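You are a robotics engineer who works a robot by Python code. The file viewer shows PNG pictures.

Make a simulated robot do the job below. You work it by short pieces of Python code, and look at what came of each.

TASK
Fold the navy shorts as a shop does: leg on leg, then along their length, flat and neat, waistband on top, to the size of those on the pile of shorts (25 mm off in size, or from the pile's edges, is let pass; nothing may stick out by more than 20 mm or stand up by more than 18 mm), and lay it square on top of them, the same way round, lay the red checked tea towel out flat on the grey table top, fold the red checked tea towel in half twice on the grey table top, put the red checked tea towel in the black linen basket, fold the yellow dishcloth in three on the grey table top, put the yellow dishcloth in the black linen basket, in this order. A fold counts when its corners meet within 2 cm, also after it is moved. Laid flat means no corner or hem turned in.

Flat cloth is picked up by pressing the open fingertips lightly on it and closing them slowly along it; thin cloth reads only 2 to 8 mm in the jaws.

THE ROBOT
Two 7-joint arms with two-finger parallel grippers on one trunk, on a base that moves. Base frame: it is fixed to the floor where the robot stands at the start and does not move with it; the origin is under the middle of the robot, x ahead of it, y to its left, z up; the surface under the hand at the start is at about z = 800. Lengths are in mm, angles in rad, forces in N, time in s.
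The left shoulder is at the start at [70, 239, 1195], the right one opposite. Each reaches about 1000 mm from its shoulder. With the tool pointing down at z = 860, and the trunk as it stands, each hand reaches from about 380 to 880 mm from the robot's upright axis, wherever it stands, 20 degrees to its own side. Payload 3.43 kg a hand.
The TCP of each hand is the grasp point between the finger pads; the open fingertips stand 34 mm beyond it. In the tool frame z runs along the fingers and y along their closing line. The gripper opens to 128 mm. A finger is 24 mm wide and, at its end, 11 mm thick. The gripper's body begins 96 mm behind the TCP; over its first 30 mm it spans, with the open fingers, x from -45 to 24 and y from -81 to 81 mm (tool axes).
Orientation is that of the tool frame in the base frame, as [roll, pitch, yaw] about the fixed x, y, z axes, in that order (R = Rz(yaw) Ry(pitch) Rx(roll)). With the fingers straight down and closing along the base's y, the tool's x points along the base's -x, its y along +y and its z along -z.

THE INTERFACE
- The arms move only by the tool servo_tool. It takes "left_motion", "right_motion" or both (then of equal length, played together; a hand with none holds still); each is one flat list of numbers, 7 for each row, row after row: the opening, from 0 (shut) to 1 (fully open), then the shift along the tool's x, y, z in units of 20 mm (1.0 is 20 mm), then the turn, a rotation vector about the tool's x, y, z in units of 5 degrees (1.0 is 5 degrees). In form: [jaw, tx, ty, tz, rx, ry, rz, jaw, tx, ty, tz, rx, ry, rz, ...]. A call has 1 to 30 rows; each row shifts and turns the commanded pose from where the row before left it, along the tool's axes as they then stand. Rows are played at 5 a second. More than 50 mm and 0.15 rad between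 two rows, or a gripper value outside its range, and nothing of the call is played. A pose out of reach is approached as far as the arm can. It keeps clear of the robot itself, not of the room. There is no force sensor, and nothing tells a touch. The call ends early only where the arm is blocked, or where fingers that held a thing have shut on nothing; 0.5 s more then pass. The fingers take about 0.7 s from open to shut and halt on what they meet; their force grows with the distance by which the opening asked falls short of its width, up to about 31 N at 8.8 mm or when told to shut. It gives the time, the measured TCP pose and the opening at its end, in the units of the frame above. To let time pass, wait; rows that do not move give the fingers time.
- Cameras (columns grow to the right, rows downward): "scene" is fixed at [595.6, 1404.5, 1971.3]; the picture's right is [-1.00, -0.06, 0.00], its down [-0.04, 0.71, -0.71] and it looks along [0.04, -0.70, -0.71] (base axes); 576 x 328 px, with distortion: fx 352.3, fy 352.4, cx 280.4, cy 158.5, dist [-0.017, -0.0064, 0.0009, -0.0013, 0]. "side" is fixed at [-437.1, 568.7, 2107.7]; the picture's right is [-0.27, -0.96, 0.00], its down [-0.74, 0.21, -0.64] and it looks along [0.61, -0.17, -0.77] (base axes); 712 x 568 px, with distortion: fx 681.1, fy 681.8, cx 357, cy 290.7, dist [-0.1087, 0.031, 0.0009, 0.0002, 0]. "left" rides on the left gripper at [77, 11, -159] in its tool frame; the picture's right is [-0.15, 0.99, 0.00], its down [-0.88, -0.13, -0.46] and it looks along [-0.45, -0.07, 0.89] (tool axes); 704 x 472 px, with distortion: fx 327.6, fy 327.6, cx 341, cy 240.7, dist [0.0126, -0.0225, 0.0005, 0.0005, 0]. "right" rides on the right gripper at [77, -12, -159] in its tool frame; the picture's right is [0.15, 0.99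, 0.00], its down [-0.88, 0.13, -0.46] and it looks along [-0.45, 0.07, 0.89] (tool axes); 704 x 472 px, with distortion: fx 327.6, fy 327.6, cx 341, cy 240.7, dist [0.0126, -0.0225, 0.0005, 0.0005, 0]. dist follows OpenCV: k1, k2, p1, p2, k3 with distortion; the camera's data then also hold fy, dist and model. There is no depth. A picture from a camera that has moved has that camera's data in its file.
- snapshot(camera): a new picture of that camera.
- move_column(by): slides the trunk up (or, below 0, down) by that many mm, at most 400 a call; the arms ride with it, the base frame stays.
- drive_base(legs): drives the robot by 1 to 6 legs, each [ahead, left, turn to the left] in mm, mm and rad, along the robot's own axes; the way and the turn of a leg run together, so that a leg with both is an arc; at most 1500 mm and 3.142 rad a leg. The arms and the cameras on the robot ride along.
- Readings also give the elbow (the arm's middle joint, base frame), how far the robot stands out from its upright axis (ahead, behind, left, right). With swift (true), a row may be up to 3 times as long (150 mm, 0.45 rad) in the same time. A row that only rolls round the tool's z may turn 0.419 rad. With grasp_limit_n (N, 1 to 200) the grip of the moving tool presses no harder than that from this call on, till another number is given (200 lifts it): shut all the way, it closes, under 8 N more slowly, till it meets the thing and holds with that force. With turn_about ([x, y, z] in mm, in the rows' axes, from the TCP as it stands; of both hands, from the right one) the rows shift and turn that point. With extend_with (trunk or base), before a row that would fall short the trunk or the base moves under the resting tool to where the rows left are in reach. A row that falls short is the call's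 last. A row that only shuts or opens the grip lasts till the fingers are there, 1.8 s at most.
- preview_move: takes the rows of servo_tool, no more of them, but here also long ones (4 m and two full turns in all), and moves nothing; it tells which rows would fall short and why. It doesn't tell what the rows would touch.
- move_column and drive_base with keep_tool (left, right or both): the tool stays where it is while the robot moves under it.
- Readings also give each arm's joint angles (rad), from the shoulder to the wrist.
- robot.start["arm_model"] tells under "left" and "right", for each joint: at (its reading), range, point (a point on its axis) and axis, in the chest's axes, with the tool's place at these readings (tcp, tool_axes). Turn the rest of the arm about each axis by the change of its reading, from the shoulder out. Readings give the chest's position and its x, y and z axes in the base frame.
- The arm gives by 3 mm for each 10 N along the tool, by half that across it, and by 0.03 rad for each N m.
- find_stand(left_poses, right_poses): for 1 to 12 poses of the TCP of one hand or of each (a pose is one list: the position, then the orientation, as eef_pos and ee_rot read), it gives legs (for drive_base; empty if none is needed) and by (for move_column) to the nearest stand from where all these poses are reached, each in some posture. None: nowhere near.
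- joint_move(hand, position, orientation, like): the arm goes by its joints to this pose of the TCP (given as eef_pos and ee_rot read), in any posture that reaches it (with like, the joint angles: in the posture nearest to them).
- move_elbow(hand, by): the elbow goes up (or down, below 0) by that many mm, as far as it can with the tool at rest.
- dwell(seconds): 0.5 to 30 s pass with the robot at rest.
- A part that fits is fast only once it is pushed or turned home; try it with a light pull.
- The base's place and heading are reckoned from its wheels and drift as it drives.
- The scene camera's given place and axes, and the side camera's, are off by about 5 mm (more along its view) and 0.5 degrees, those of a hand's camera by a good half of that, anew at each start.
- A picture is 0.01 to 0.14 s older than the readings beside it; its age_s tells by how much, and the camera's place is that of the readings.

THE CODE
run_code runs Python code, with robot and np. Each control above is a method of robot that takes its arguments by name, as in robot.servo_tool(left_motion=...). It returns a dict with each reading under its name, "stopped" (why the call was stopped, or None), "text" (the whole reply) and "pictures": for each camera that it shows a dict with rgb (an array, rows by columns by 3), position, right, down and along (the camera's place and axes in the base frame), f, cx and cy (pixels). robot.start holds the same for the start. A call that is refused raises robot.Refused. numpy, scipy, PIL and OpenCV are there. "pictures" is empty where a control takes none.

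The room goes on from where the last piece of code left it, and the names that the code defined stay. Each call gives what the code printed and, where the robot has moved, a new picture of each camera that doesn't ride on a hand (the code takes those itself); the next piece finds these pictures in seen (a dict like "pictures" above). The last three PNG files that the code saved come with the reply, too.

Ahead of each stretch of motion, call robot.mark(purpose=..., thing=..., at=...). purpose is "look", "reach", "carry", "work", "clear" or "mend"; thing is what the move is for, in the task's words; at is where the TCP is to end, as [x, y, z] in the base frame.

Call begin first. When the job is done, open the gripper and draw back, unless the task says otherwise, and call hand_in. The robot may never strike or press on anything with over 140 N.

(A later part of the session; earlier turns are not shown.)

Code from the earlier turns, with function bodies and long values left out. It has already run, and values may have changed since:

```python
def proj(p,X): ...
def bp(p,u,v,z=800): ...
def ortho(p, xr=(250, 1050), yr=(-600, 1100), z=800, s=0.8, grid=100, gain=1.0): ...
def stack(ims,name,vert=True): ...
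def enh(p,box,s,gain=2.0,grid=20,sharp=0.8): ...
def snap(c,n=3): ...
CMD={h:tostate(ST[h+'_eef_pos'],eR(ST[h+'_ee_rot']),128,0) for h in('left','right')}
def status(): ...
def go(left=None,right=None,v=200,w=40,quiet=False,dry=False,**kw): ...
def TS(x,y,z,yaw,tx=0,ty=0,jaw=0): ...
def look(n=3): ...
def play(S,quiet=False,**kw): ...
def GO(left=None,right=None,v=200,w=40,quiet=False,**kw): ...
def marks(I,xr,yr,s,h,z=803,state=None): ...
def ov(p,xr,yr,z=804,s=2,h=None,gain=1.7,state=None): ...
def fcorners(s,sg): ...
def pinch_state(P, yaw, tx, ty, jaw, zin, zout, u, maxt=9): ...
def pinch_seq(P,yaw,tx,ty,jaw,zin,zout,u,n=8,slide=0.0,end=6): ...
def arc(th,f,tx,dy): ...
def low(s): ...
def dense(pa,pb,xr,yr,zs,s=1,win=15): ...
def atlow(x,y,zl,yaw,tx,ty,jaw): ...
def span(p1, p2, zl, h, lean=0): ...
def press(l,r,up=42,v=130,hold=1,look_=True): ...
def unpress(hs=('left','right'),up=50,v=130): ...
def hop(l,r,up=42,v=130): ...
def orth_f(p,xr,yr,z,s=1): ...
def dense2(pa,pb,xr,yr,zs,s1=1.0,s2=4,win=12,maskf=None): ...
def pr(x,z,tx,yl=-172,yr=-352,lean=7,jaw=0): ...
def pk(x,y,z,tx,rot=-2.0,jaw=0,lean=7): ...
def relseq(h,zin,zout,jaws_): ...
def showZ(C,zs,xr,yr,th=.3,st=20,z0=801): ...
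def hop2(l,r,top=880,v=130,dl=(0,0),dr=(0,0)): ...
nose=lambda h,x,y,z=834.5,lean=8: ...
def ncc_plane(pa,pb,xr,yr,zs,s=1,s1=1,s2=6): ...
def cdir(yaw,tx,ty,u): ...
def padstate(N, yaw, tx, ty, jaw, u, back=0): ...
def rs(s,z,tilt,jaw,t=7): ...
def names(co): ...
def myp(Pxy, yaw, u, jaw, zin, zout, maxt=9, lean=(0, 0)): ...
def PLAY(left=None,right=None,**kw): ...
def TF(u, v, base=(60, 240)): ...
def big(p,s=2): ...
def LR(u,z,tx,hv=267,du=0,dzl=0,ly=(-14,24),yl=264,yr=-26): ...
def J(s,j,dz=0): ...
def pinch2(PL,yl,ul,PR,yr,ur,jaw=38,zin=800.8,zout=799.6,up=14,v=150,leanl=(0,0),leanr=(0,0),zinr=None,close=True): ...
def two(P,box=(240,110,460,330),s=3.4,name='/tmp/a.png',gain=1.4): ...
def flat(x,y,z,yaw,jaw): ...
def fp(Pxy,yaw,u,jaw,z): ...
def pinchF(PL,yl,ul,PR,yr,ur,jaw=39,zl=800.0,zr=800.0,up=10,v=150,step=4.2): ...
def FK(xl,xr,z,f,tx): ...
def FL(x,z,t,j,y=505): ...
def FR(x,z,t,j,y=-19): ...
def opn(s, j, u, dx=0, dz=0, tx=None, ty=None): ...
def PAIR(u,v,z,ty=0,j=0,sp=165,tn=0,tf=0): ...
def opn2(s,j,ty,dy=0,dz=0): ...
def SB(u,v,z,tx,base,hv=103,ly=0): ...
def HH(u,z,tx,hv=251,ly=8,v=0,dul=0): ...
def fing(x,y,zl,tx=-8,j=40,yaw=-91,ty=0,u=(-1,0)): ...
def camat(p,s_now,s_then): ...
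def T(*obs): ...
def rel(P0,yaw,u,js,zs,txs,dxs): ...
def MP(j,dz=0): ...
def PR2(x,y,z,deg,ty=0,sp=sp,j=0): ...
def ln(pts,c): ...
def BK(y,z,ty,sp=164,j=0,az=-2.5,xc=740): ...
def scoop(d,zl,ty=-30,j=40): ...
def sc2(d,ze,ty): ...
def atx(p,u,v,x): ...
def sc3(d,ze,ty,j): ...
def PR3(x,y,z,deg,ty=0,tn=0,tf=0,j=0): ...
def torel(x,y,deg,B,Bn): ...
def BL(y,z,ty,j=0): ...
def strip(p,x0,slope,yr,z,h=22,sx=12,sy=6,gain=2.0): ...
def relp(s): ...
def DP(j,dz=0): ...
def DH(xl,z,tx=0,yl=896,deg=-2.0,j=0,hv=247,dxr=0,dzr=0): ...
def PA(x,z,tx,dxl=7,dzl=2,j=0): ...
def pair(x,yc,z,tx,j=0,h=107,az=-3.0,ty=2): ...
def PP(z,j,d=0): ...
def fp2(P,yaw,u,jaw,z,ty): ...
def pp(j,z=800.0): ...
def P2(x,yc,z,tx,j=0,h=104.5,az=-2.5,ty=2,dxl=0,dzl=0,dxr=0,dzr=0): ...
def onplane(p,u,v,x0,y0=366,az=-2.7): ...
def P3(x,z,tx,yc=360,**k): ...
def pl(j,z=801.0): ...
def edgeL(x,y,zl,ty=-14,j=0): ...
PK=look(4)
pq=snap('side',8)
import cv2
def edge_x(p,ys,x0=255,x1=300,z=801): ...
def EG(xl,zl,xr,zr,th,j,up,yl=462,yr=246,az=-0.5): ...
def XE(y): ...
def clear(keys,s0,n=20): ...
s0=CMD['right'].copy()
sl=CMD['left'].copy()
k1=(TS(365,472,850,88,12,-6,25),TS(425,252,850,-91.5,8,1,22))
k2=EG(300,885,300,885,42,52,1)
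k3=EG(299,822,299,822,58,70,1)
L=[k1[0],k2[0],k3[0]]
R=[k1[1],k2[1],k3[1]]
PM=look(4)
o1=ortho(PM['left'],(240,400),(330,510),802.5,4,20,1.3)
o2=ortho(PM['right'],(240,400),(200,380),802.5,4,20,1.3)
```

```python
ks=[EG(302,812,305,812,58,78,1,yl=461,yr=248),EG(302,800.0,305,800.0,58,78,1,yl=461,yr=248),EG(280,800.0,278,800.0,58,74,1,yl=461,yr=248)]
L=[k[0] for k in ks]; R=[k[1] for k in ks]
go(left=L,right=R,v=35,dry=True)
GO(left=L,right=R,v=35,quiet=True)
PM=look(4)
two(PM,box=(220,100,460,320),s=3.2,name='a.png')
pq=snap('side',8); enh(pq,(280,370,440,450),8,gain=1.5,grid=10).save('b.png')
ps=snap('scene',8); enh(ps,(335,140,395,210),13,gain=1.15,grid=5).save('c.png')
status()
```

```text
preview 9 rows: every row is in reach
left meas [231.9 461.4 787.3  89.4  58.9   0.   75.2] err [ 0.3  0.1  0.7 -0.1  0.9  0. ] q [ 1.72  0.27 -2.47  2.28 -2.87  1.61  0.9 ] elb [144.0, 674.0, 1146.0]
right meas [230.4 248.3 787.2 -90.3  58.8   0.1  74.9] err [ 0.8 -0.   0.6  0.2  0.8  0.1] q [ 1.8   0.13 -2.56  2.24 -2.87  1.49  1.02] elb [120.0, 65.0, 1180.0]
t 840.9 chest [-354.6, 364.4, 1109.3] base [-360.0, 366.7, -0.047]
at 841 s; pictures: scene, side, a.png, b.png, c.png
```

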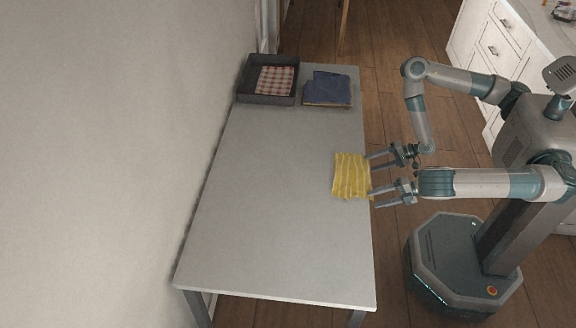

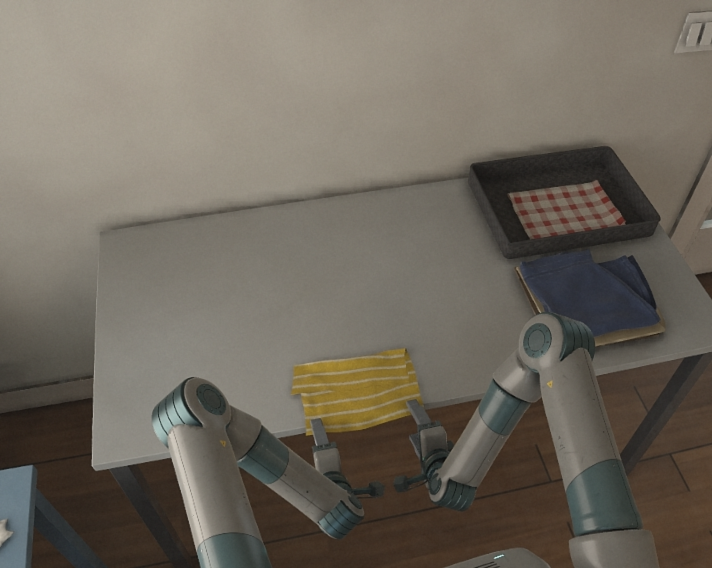

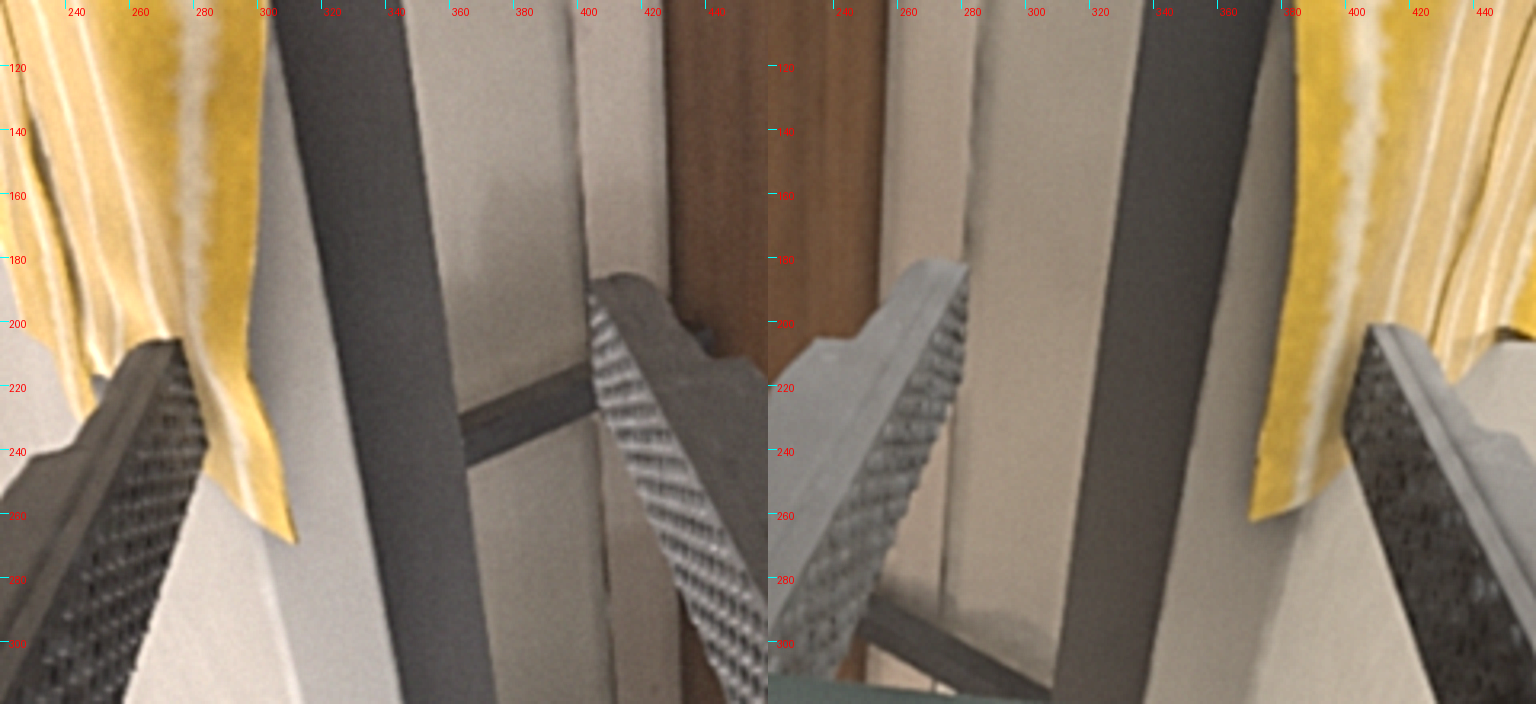

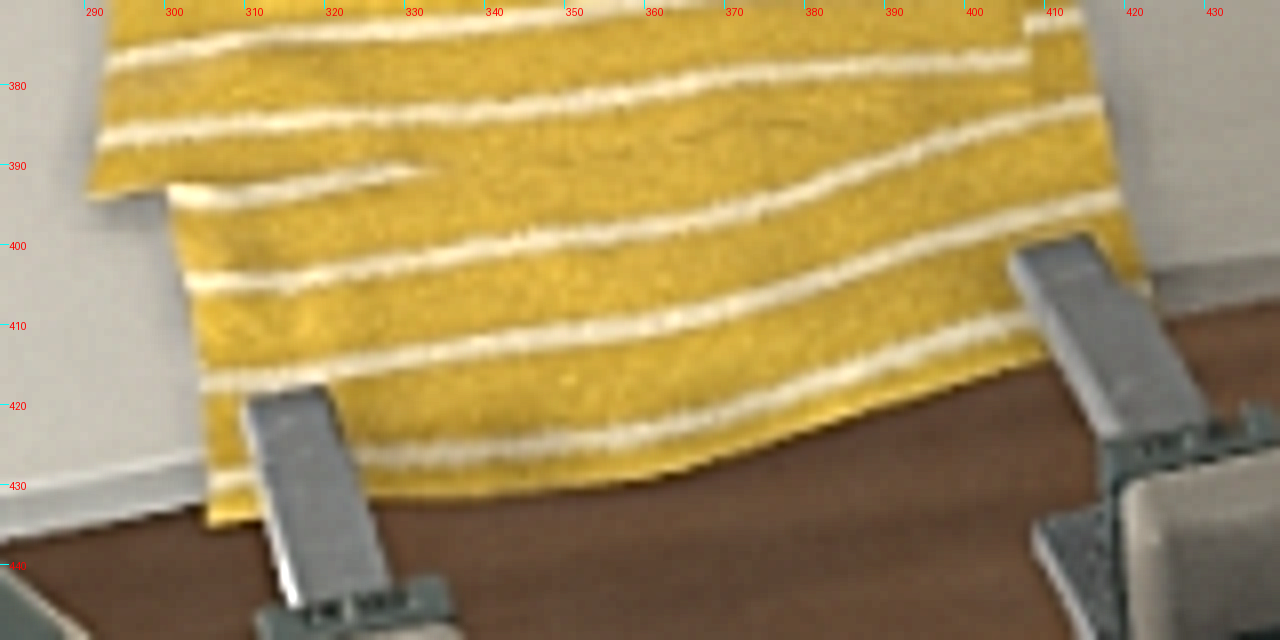

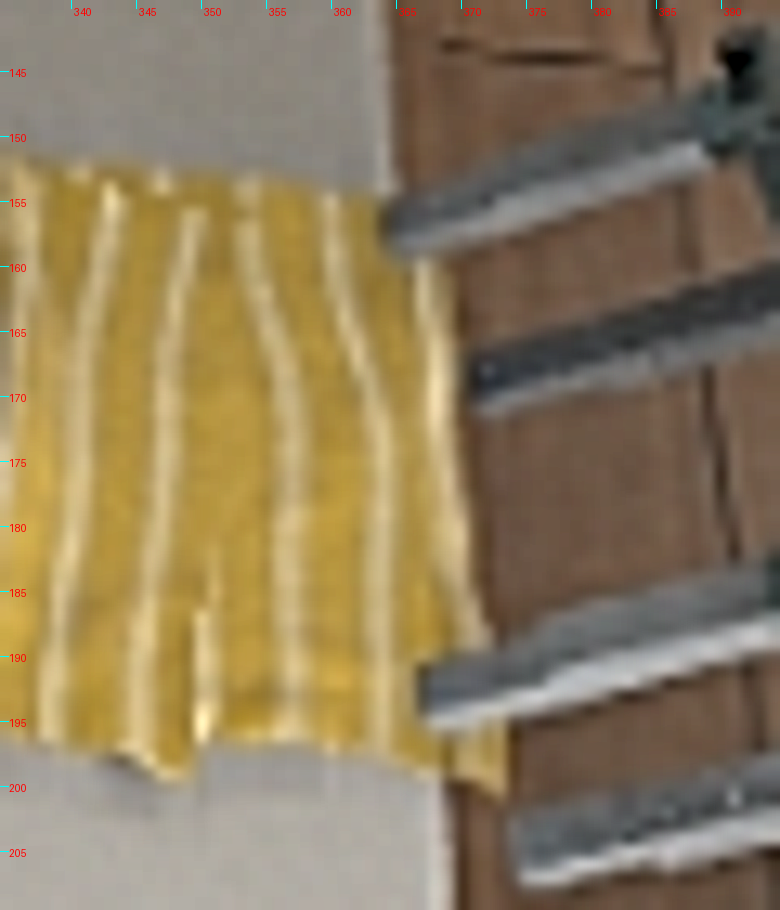

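```python
def onx(p,u,v,x):
    O=p['position']; d=bp(p,u,v,790)-O; return O+d*(x-O[0])/d[0]
for h,pts in (('left',[(312,269),(303,235),(297,215),(299,170)]),('right',[(371,262),(375,235),(379,205),(384,170)])):
    for uv in pts: print(h,uv,[onx(PM[h],*uv,x).round(0).tolist() for x in (252,257,262)])
```

```text
left (312, 269) [[252.0, 483.0, 800.0], [257.0, 486.0, 798.0], [262.0, 489.0, 796.0]]
left (303, 235) [[252.0, 460.0, 800.0], [257.0, 462.0, 798.0], [262.0, 465.0, 796.0]]
left (297, 215) [[252.0, 447.0, 801.0], [257.0, 449.0, 799.0], [262.0, 451.0, 797.0]]
left (299, 170) [[252.0, 424.0, 794.0], [257.0, 425.0, 792.0], [262.0, 427.0, 790.0]]
right (371, 262) [[252.0, 225.0, 798.0], [257.0, 222.0, 796.0], [262.0, 219.0, 794.0]]
right (375, 235) [[252.0, 243.0, 797.0], [257.0, 240.0, 795.0], [262.0, 238.0, 793.0]]
right (379, 205) [[252.0, 261.0, 796.0], [257.0, 260.0, 794.0], [262.0, 258.0, 792.0]]
right (384, 170) [[252.0, 281.0, 794.0], [257.0, 280.0, 792.0], [262.0, 279.0, 790.0]]
at 841 s; pictures: none, as the robot has not moved
```

```python
def EGl(z,j,xl=270.3,xr=269): return EG(xl,z,xr,z,58,j,0,yl=461,yr=248)
ks=[EG(258,760,257,760,58,60,0,yl=461,yr=248),EGl(782,40),EGl(794,24),EGl(801,12)]
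L=[k[0] for k in ks]; R=[k[1] for k in ks]
GO(left=L,right=R,v=50,quiet=True)
q=[EGl(801.5,6),EGl(802,2),EGl(802.3,0)]
PLAY(left=[k[0] for k in q],right=[k[1] for k in q])
PM=look(3)
two(PM,box=(220,100,460,320),s=3.2,name='a.png')
```

```text
left meas [242.3 460.6 822.5  89.7  58.7   0.3   1.8] err [ 0.8 -0.4  2.2  0.2  0.7  0.3] q [ 1.74  0.34 -2.36  2.3  -2.83  1.6   0.79] elb [137.0, 703.0, 1159.0]
right meas [240.3 248.2 820.3 -90.4  58.3  -0.1   2.2] err [ 0.1  0.2 -0.   0.1  0.3 -0.1] q [ 1.74  0.31 -2.34  2.26 -2.85  1.52  0.75] elb [108.0, -4.0, 1158.0]
t 843.7 chest [-354.5, 364.3, 1112.3] base [-360.0, 366.7, -0.047]
at 844 s; pictures: scene, side, a.png
```

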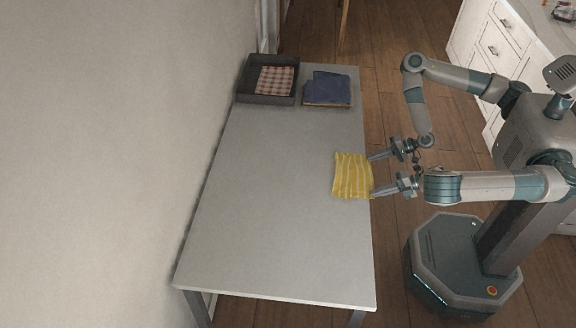

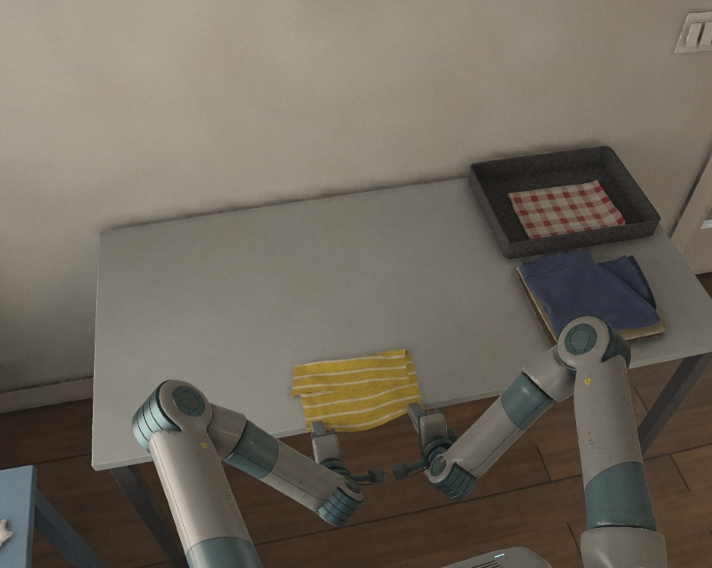

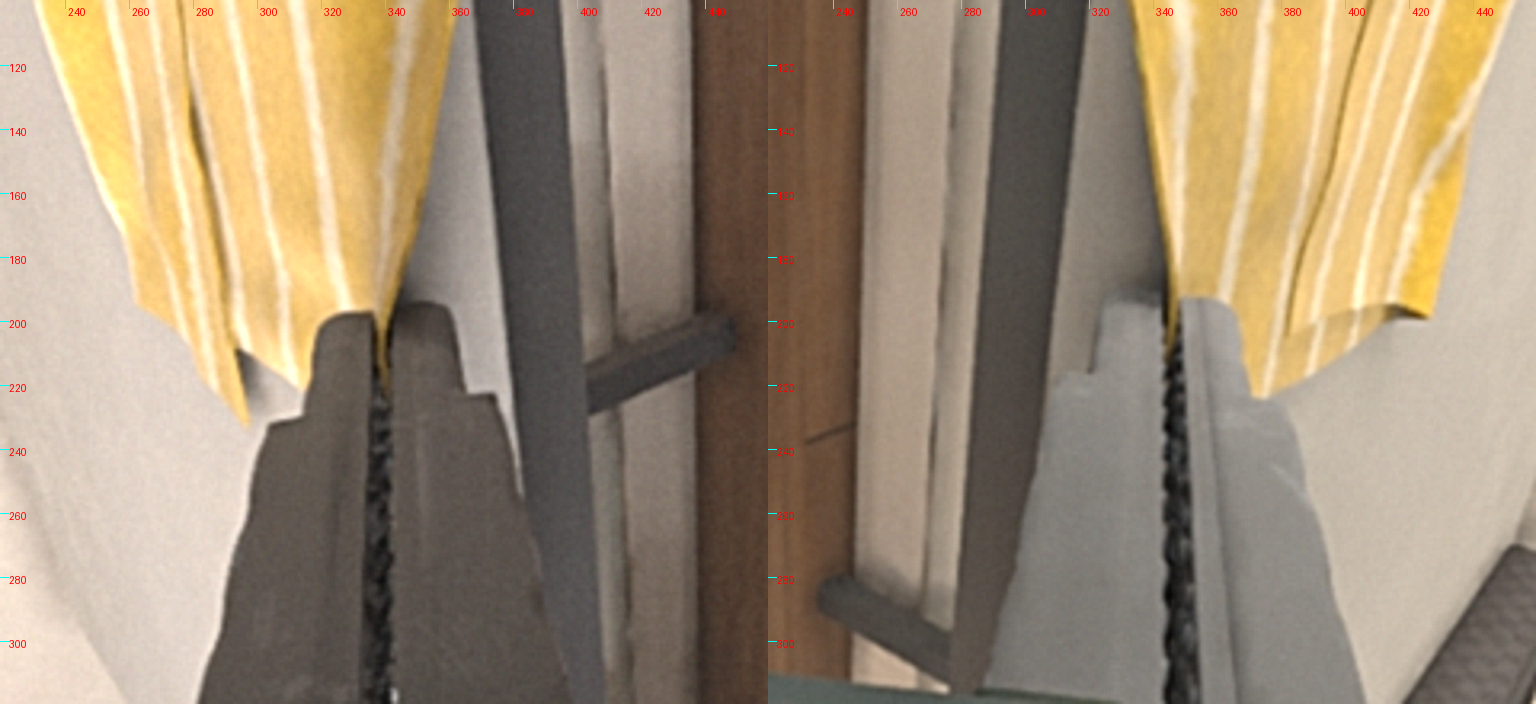

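```python
robot.mark(purpose='carry',thing='yellow dishcloth',at=[505,464,1105])
def P4(x,z,tx,h=110,yc=354.5,**k): return P2(x,yc,z,tx,h=h,az=-0.5,ty=0,**k)
ks=[P4(275,830,55,107),P4(315,920,42,108.5),P4(420,1020,28,109.5),P4(520,1078,25)]
GO(left=[k[0] for k in ks],right=[k[1] for k in ks],v=150,w=30,quiet=True)
PM=look(3)
two(PM,box=(160,0,520,320),s=2.1,name='a.png')
pq=snap('side',8); enh(pq,(240,240,440,400),6.5,gain=1.5,grid=10).save('b.png')
ps=snap('scene',8); enh(ps,(290,120,360,210),10,gain=1.15,grid=5).save('c.png')
status()
```

```text
left meas [ 506.6  463.7 1108.3   89.6   25.    -0.1    1.8] err [ 0.  -0.8 -0.5  0.1  0.  -0.1] q [ 2.01  0.21 -1.94  0.86 -1.34  1.31 -0.92] elb [115.0, 640.0, 1281.0]
right meas [ 504.2  244.8 1108.2  -90.3   25.3    0.1    1.8] err [-0.5  0.3 -0.6  0.2  0.3  0.1] q [ 1.98  0.09 -1.92  0.72 -1.31  1.3  -1.  ] elb [97.0, 96.0, 1272.0]
t 847.9 chest [-352.5, 364.4, 1109.9] base [-360.0, 366.7, -0.047]
at 849 s; pictures: scene, side, a.png, b.png, c.png
```

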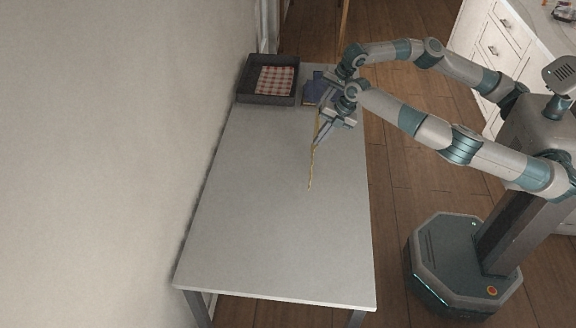

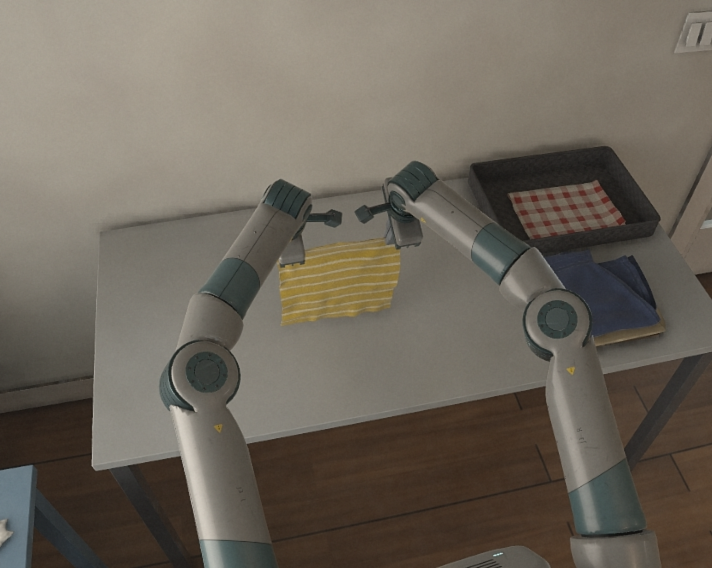

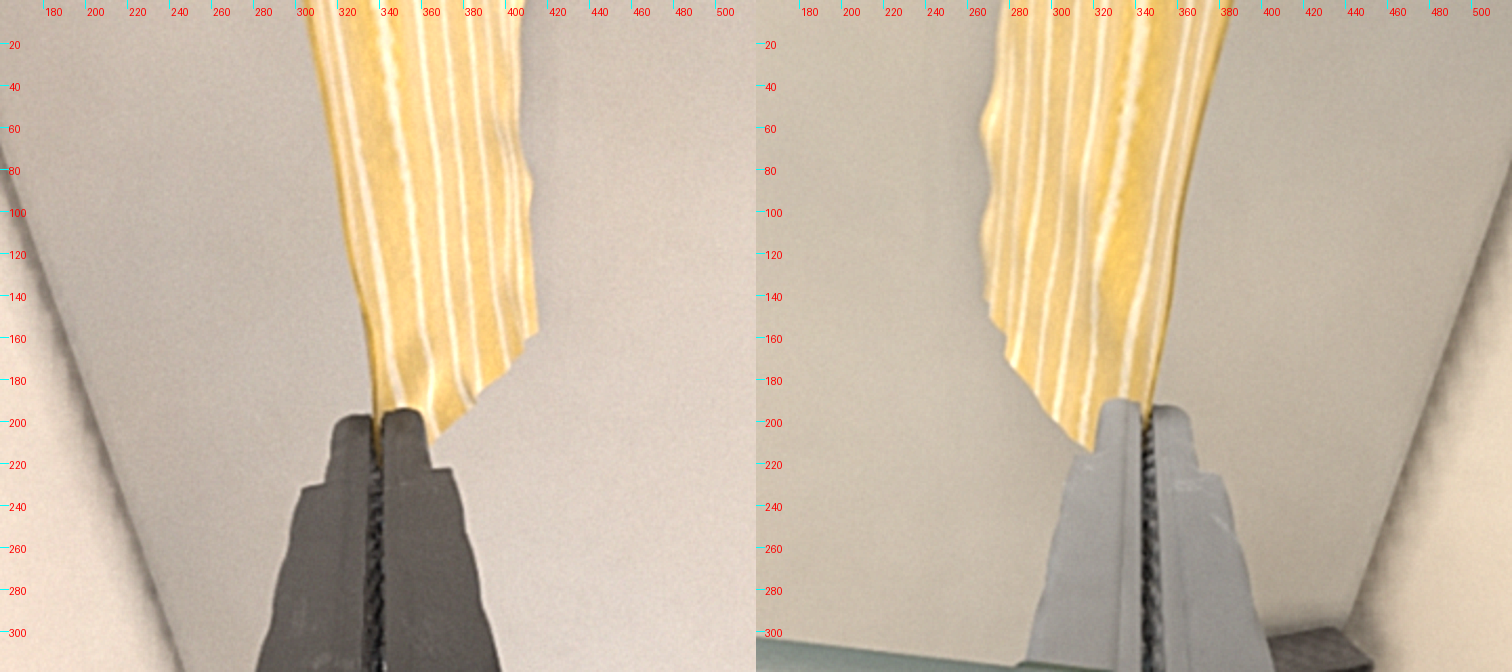

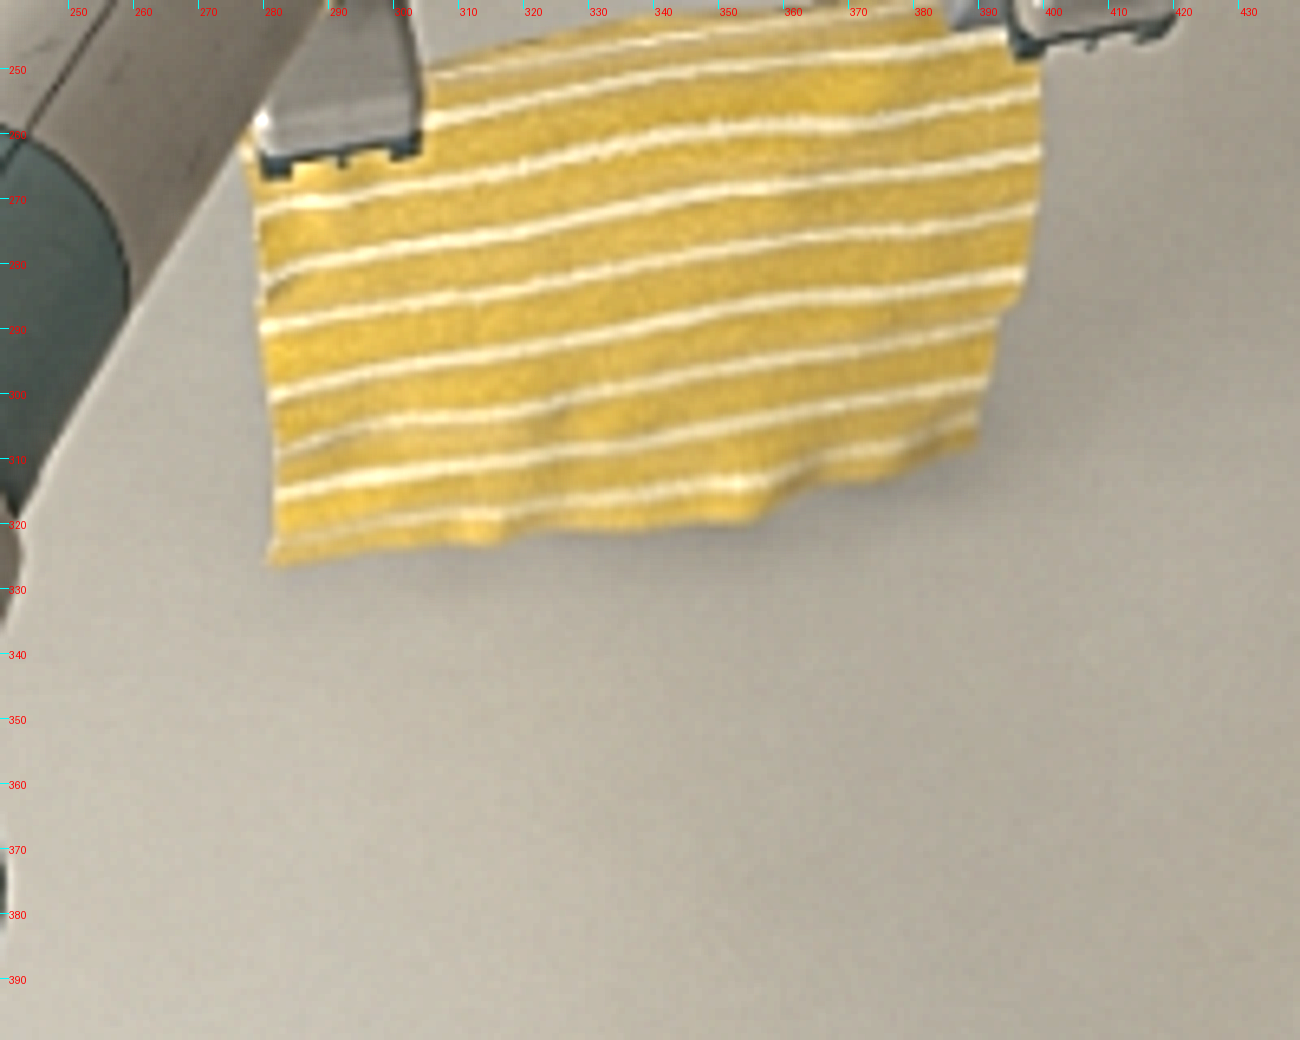

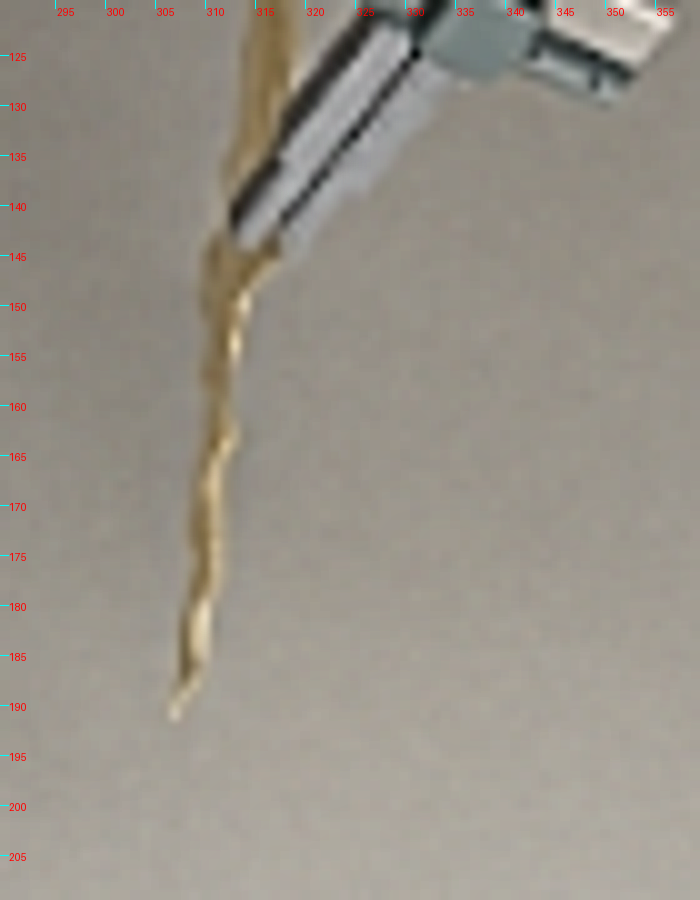

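```python
robot.mark(purpose='work',thing='yellow dishcloth',at=[385,464,843])
ks=[P4(502,1055,25),P4(460,1032,25),P4(320,915,22),P4(266,886,18),P4(305,886,8),P4(345,872,0)]
GO(left=[k[0] for k in ks],right=[k[1] for k in ks],v=130,w=30,quiet=True)
PN=look(4)
o1=ortho(PN['left'],(270,510),(330,530),802.2,3.6,20,1.3); o2=ortho(PN['right'],(270,510),(190,390),802.2,3.6,20,1.3)
stack([o1,o2],'a.png',False)
pq=snap('side',8); enh(pq,(275,320,435,435),8,gain=1.5,grid=10).save('b.png')
ps=snap('scene',8); enh(ps,(310,140,380,210),13,gain=1.15,grid=5).save('c.png')
status()
```

```text
left meas [345.7 464.4 905.5  89.7   0.2  -0.    1.8] err [-0.3 -0.1 -0.5  0.2  0.2 -0. ] q [ 1.89  0.38 -2.04  1.39 -1.21  1.3  -0.63] elb [122.0, 711.0, 1224.0]
right meas [344.  245.3 904.5 -90.4   0.1   0.1   1.8] err [-0.   0.8 -1.5  0.1  0.1  0.1] q [ 1.86  0.28 -2.02  1.3  -1.19  1.31 -0.7 ] elb [102.0, 15.0, 1219.0]
t 853.7 chest [-352.9, 364.4, 1110.1] base [-360.0, 366.7, -0.047]
at 854 s; pictures: scene, side, a.png, b.png, c.png
```

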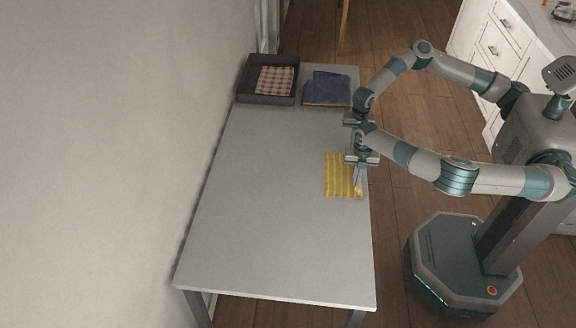

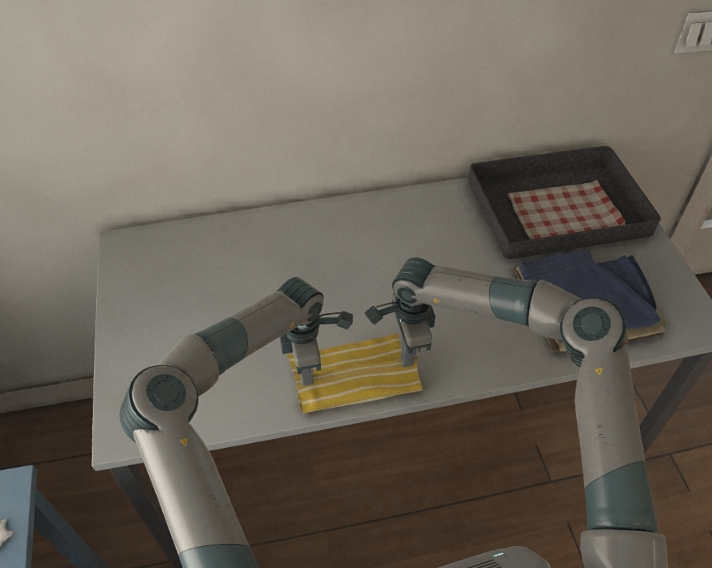

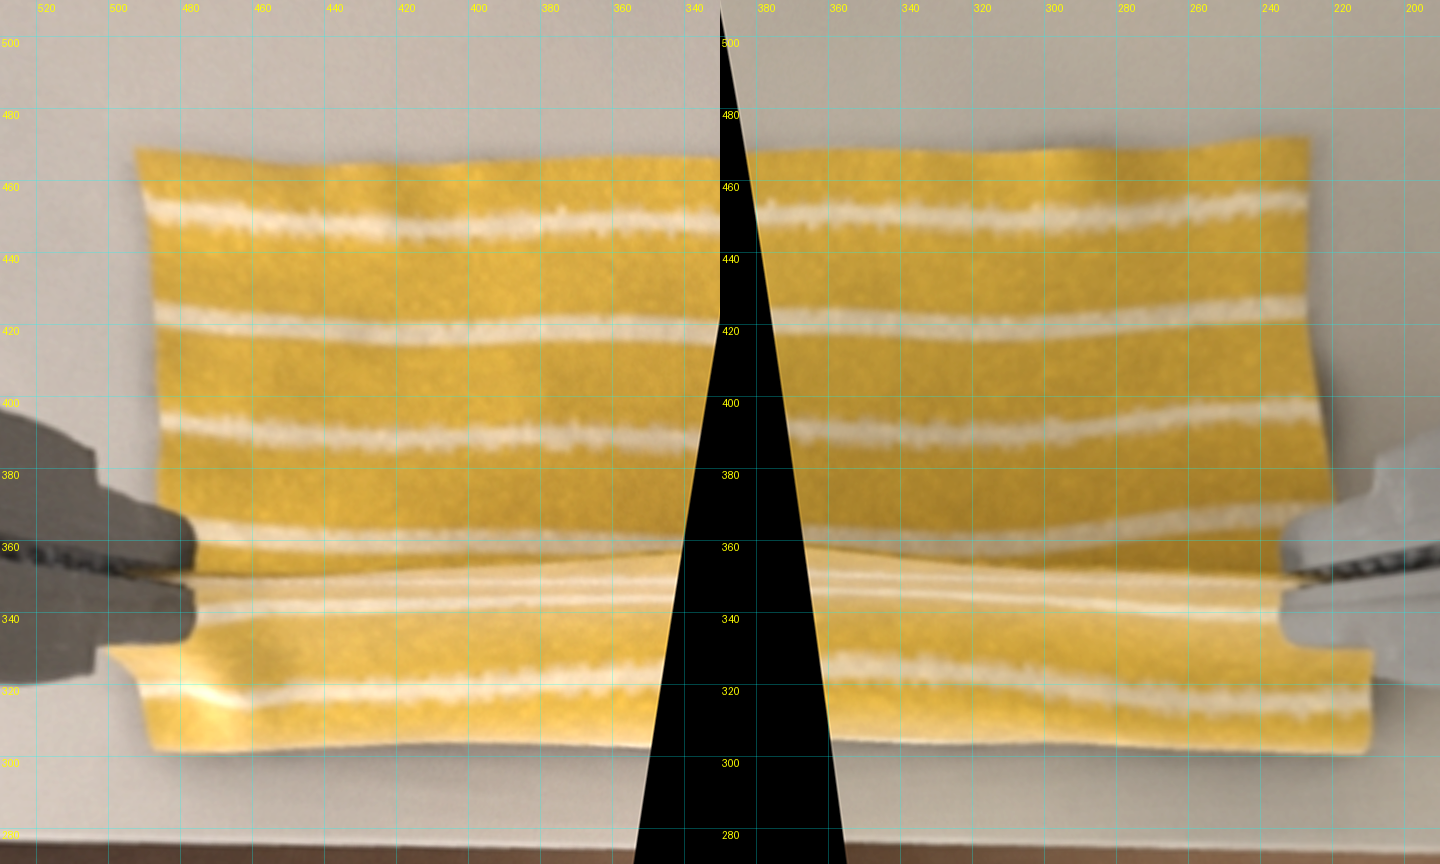

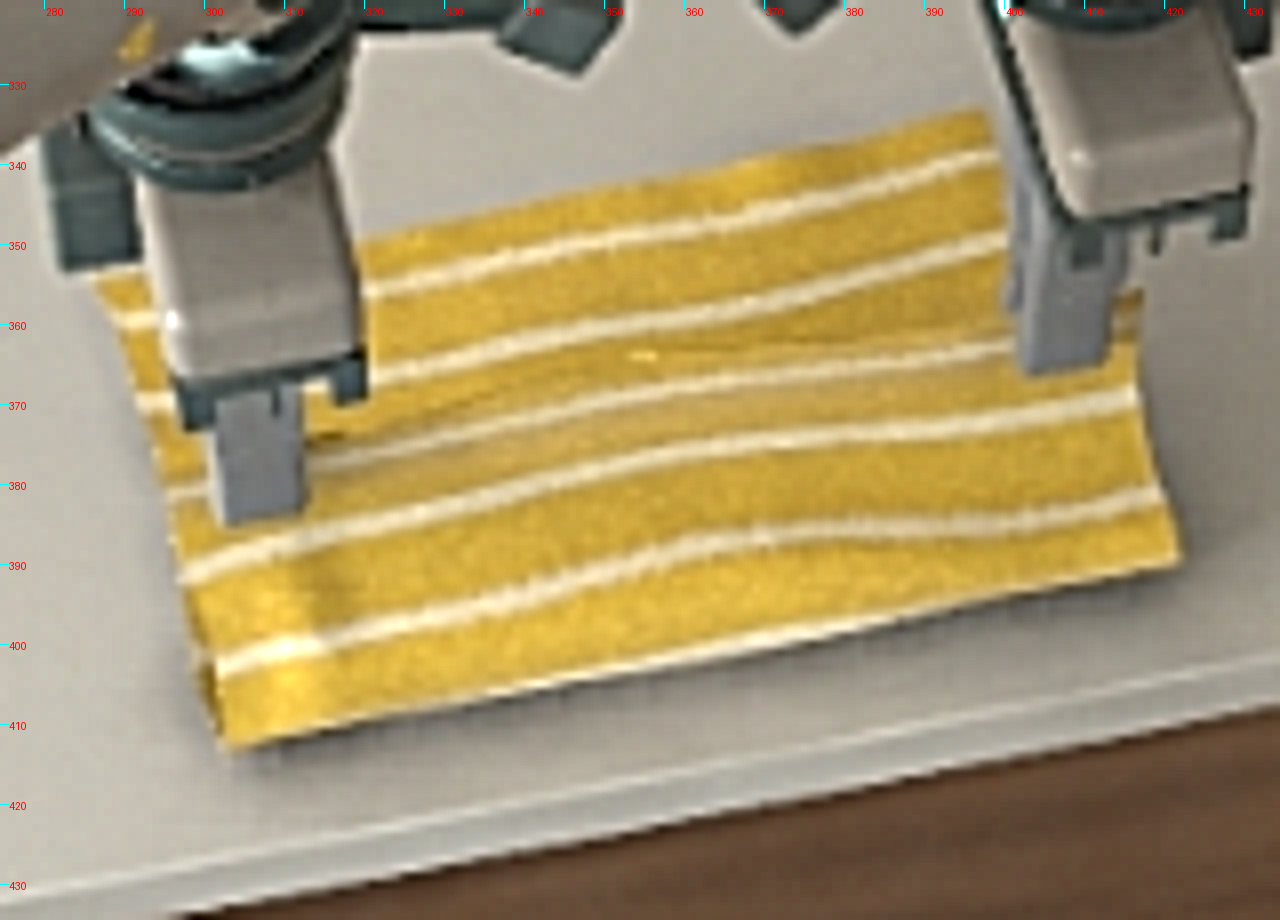

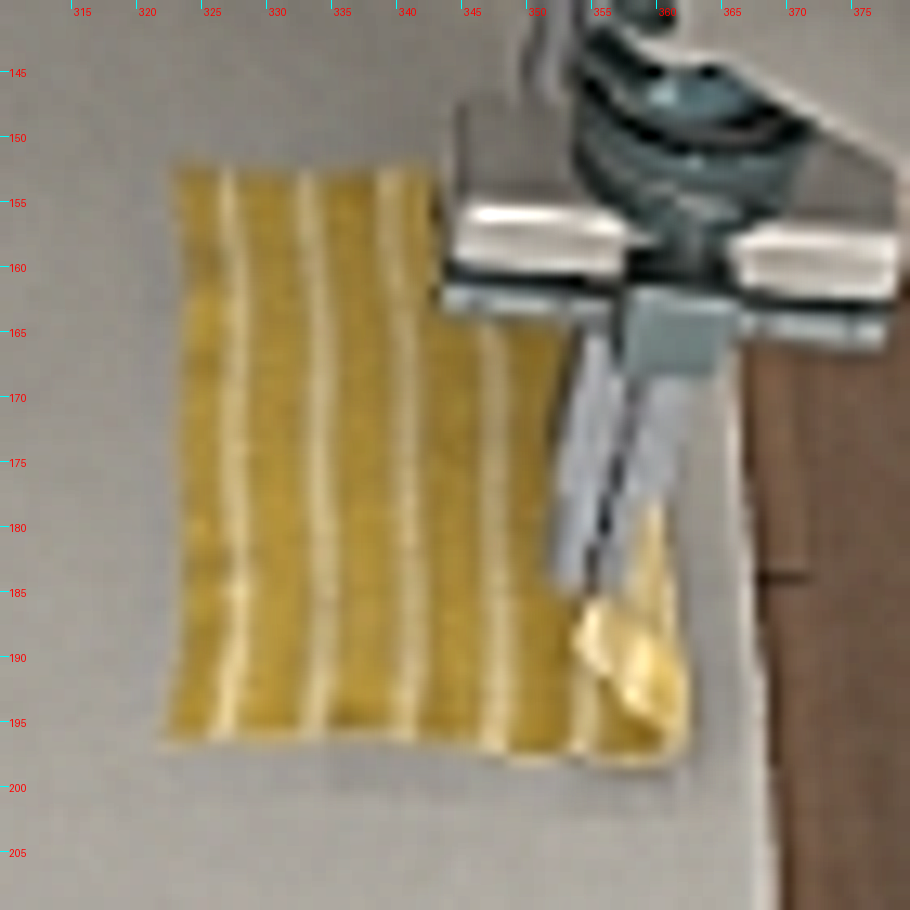

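```python
def P5(xl,xr,z,tx,j=0,yl=464.5,yr=246.5): return TS(xl,yl,z,90,tx,0,j),TS(xr,yr,z,-90,tx,0,j)
ks=[P5(361,364,848,-5),P5(367,370.5,822,-9),P5(368,371.5,808.5,-10)]
GO(left=[k[0] for k in ks],right=[k[1] for k in ks],v=60,w=30,quiet=True)
sl,sr=CMD['left'].copy(),CMD['right'].copy()
js=[8,15,22,28]
PLAY(left=[opn(sl,j,(1,0),dz=0.3*i) for i,j in enumerate(js)],right=[opn(sr,j,(1,0),dz=0.3*i) for i,j in enumerate(js)])
ks=[P5(380,383,835,-5,30),P5(352,354,872,15,42)]
GO(left=[k[0] for k in ks],right=[k[1] for k in ks],v=110,w=35,quiet=True)
PN=look(4)
o1=ortho(PN['left'],(270,510),(330,530),803,3.6,20,1.3); o2=ortho(PN['right'],(270,510),(190,390),803,3.6,20,1.3)
stack([o1,o2],'a.png',False)
pq=snap('side',8); enh(pq,(275,320,435,435),8,gain=1.5,grid=10).save('b.png')
ps=snap('scene',8); enh(ps,(310,140,380,210),13,gain=1.15,grid=5).save('c.png')
```

```text
left meas [387.1 464.8 844.1  90.  -10.    0.   28.1] err [-0.6  0.3 -1.2 -0.  -0.   0. ] q [ 1.7   0.23 -2.01  0.94 -1.11  1.46 -0.91] elb [148.0, 649.0, 1152.0]
right meas [391.3 247.  843.8 -90.  -10.2   0.2  28.1] err [ 0.1  0.5 -1.5  0.  -0.2  0.2] q [ 1.66  0.08 -1.99  0.74 -1.11  1.52 -1.03] elb [128.0, 98.0, 1136.0]
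t 856.8 chest [-352.4, 364.5, 1110.1] base [-360.0, 366.7, -0.047]
at 859 s; pictures: scene, side, a.png, b.png, c.png
```

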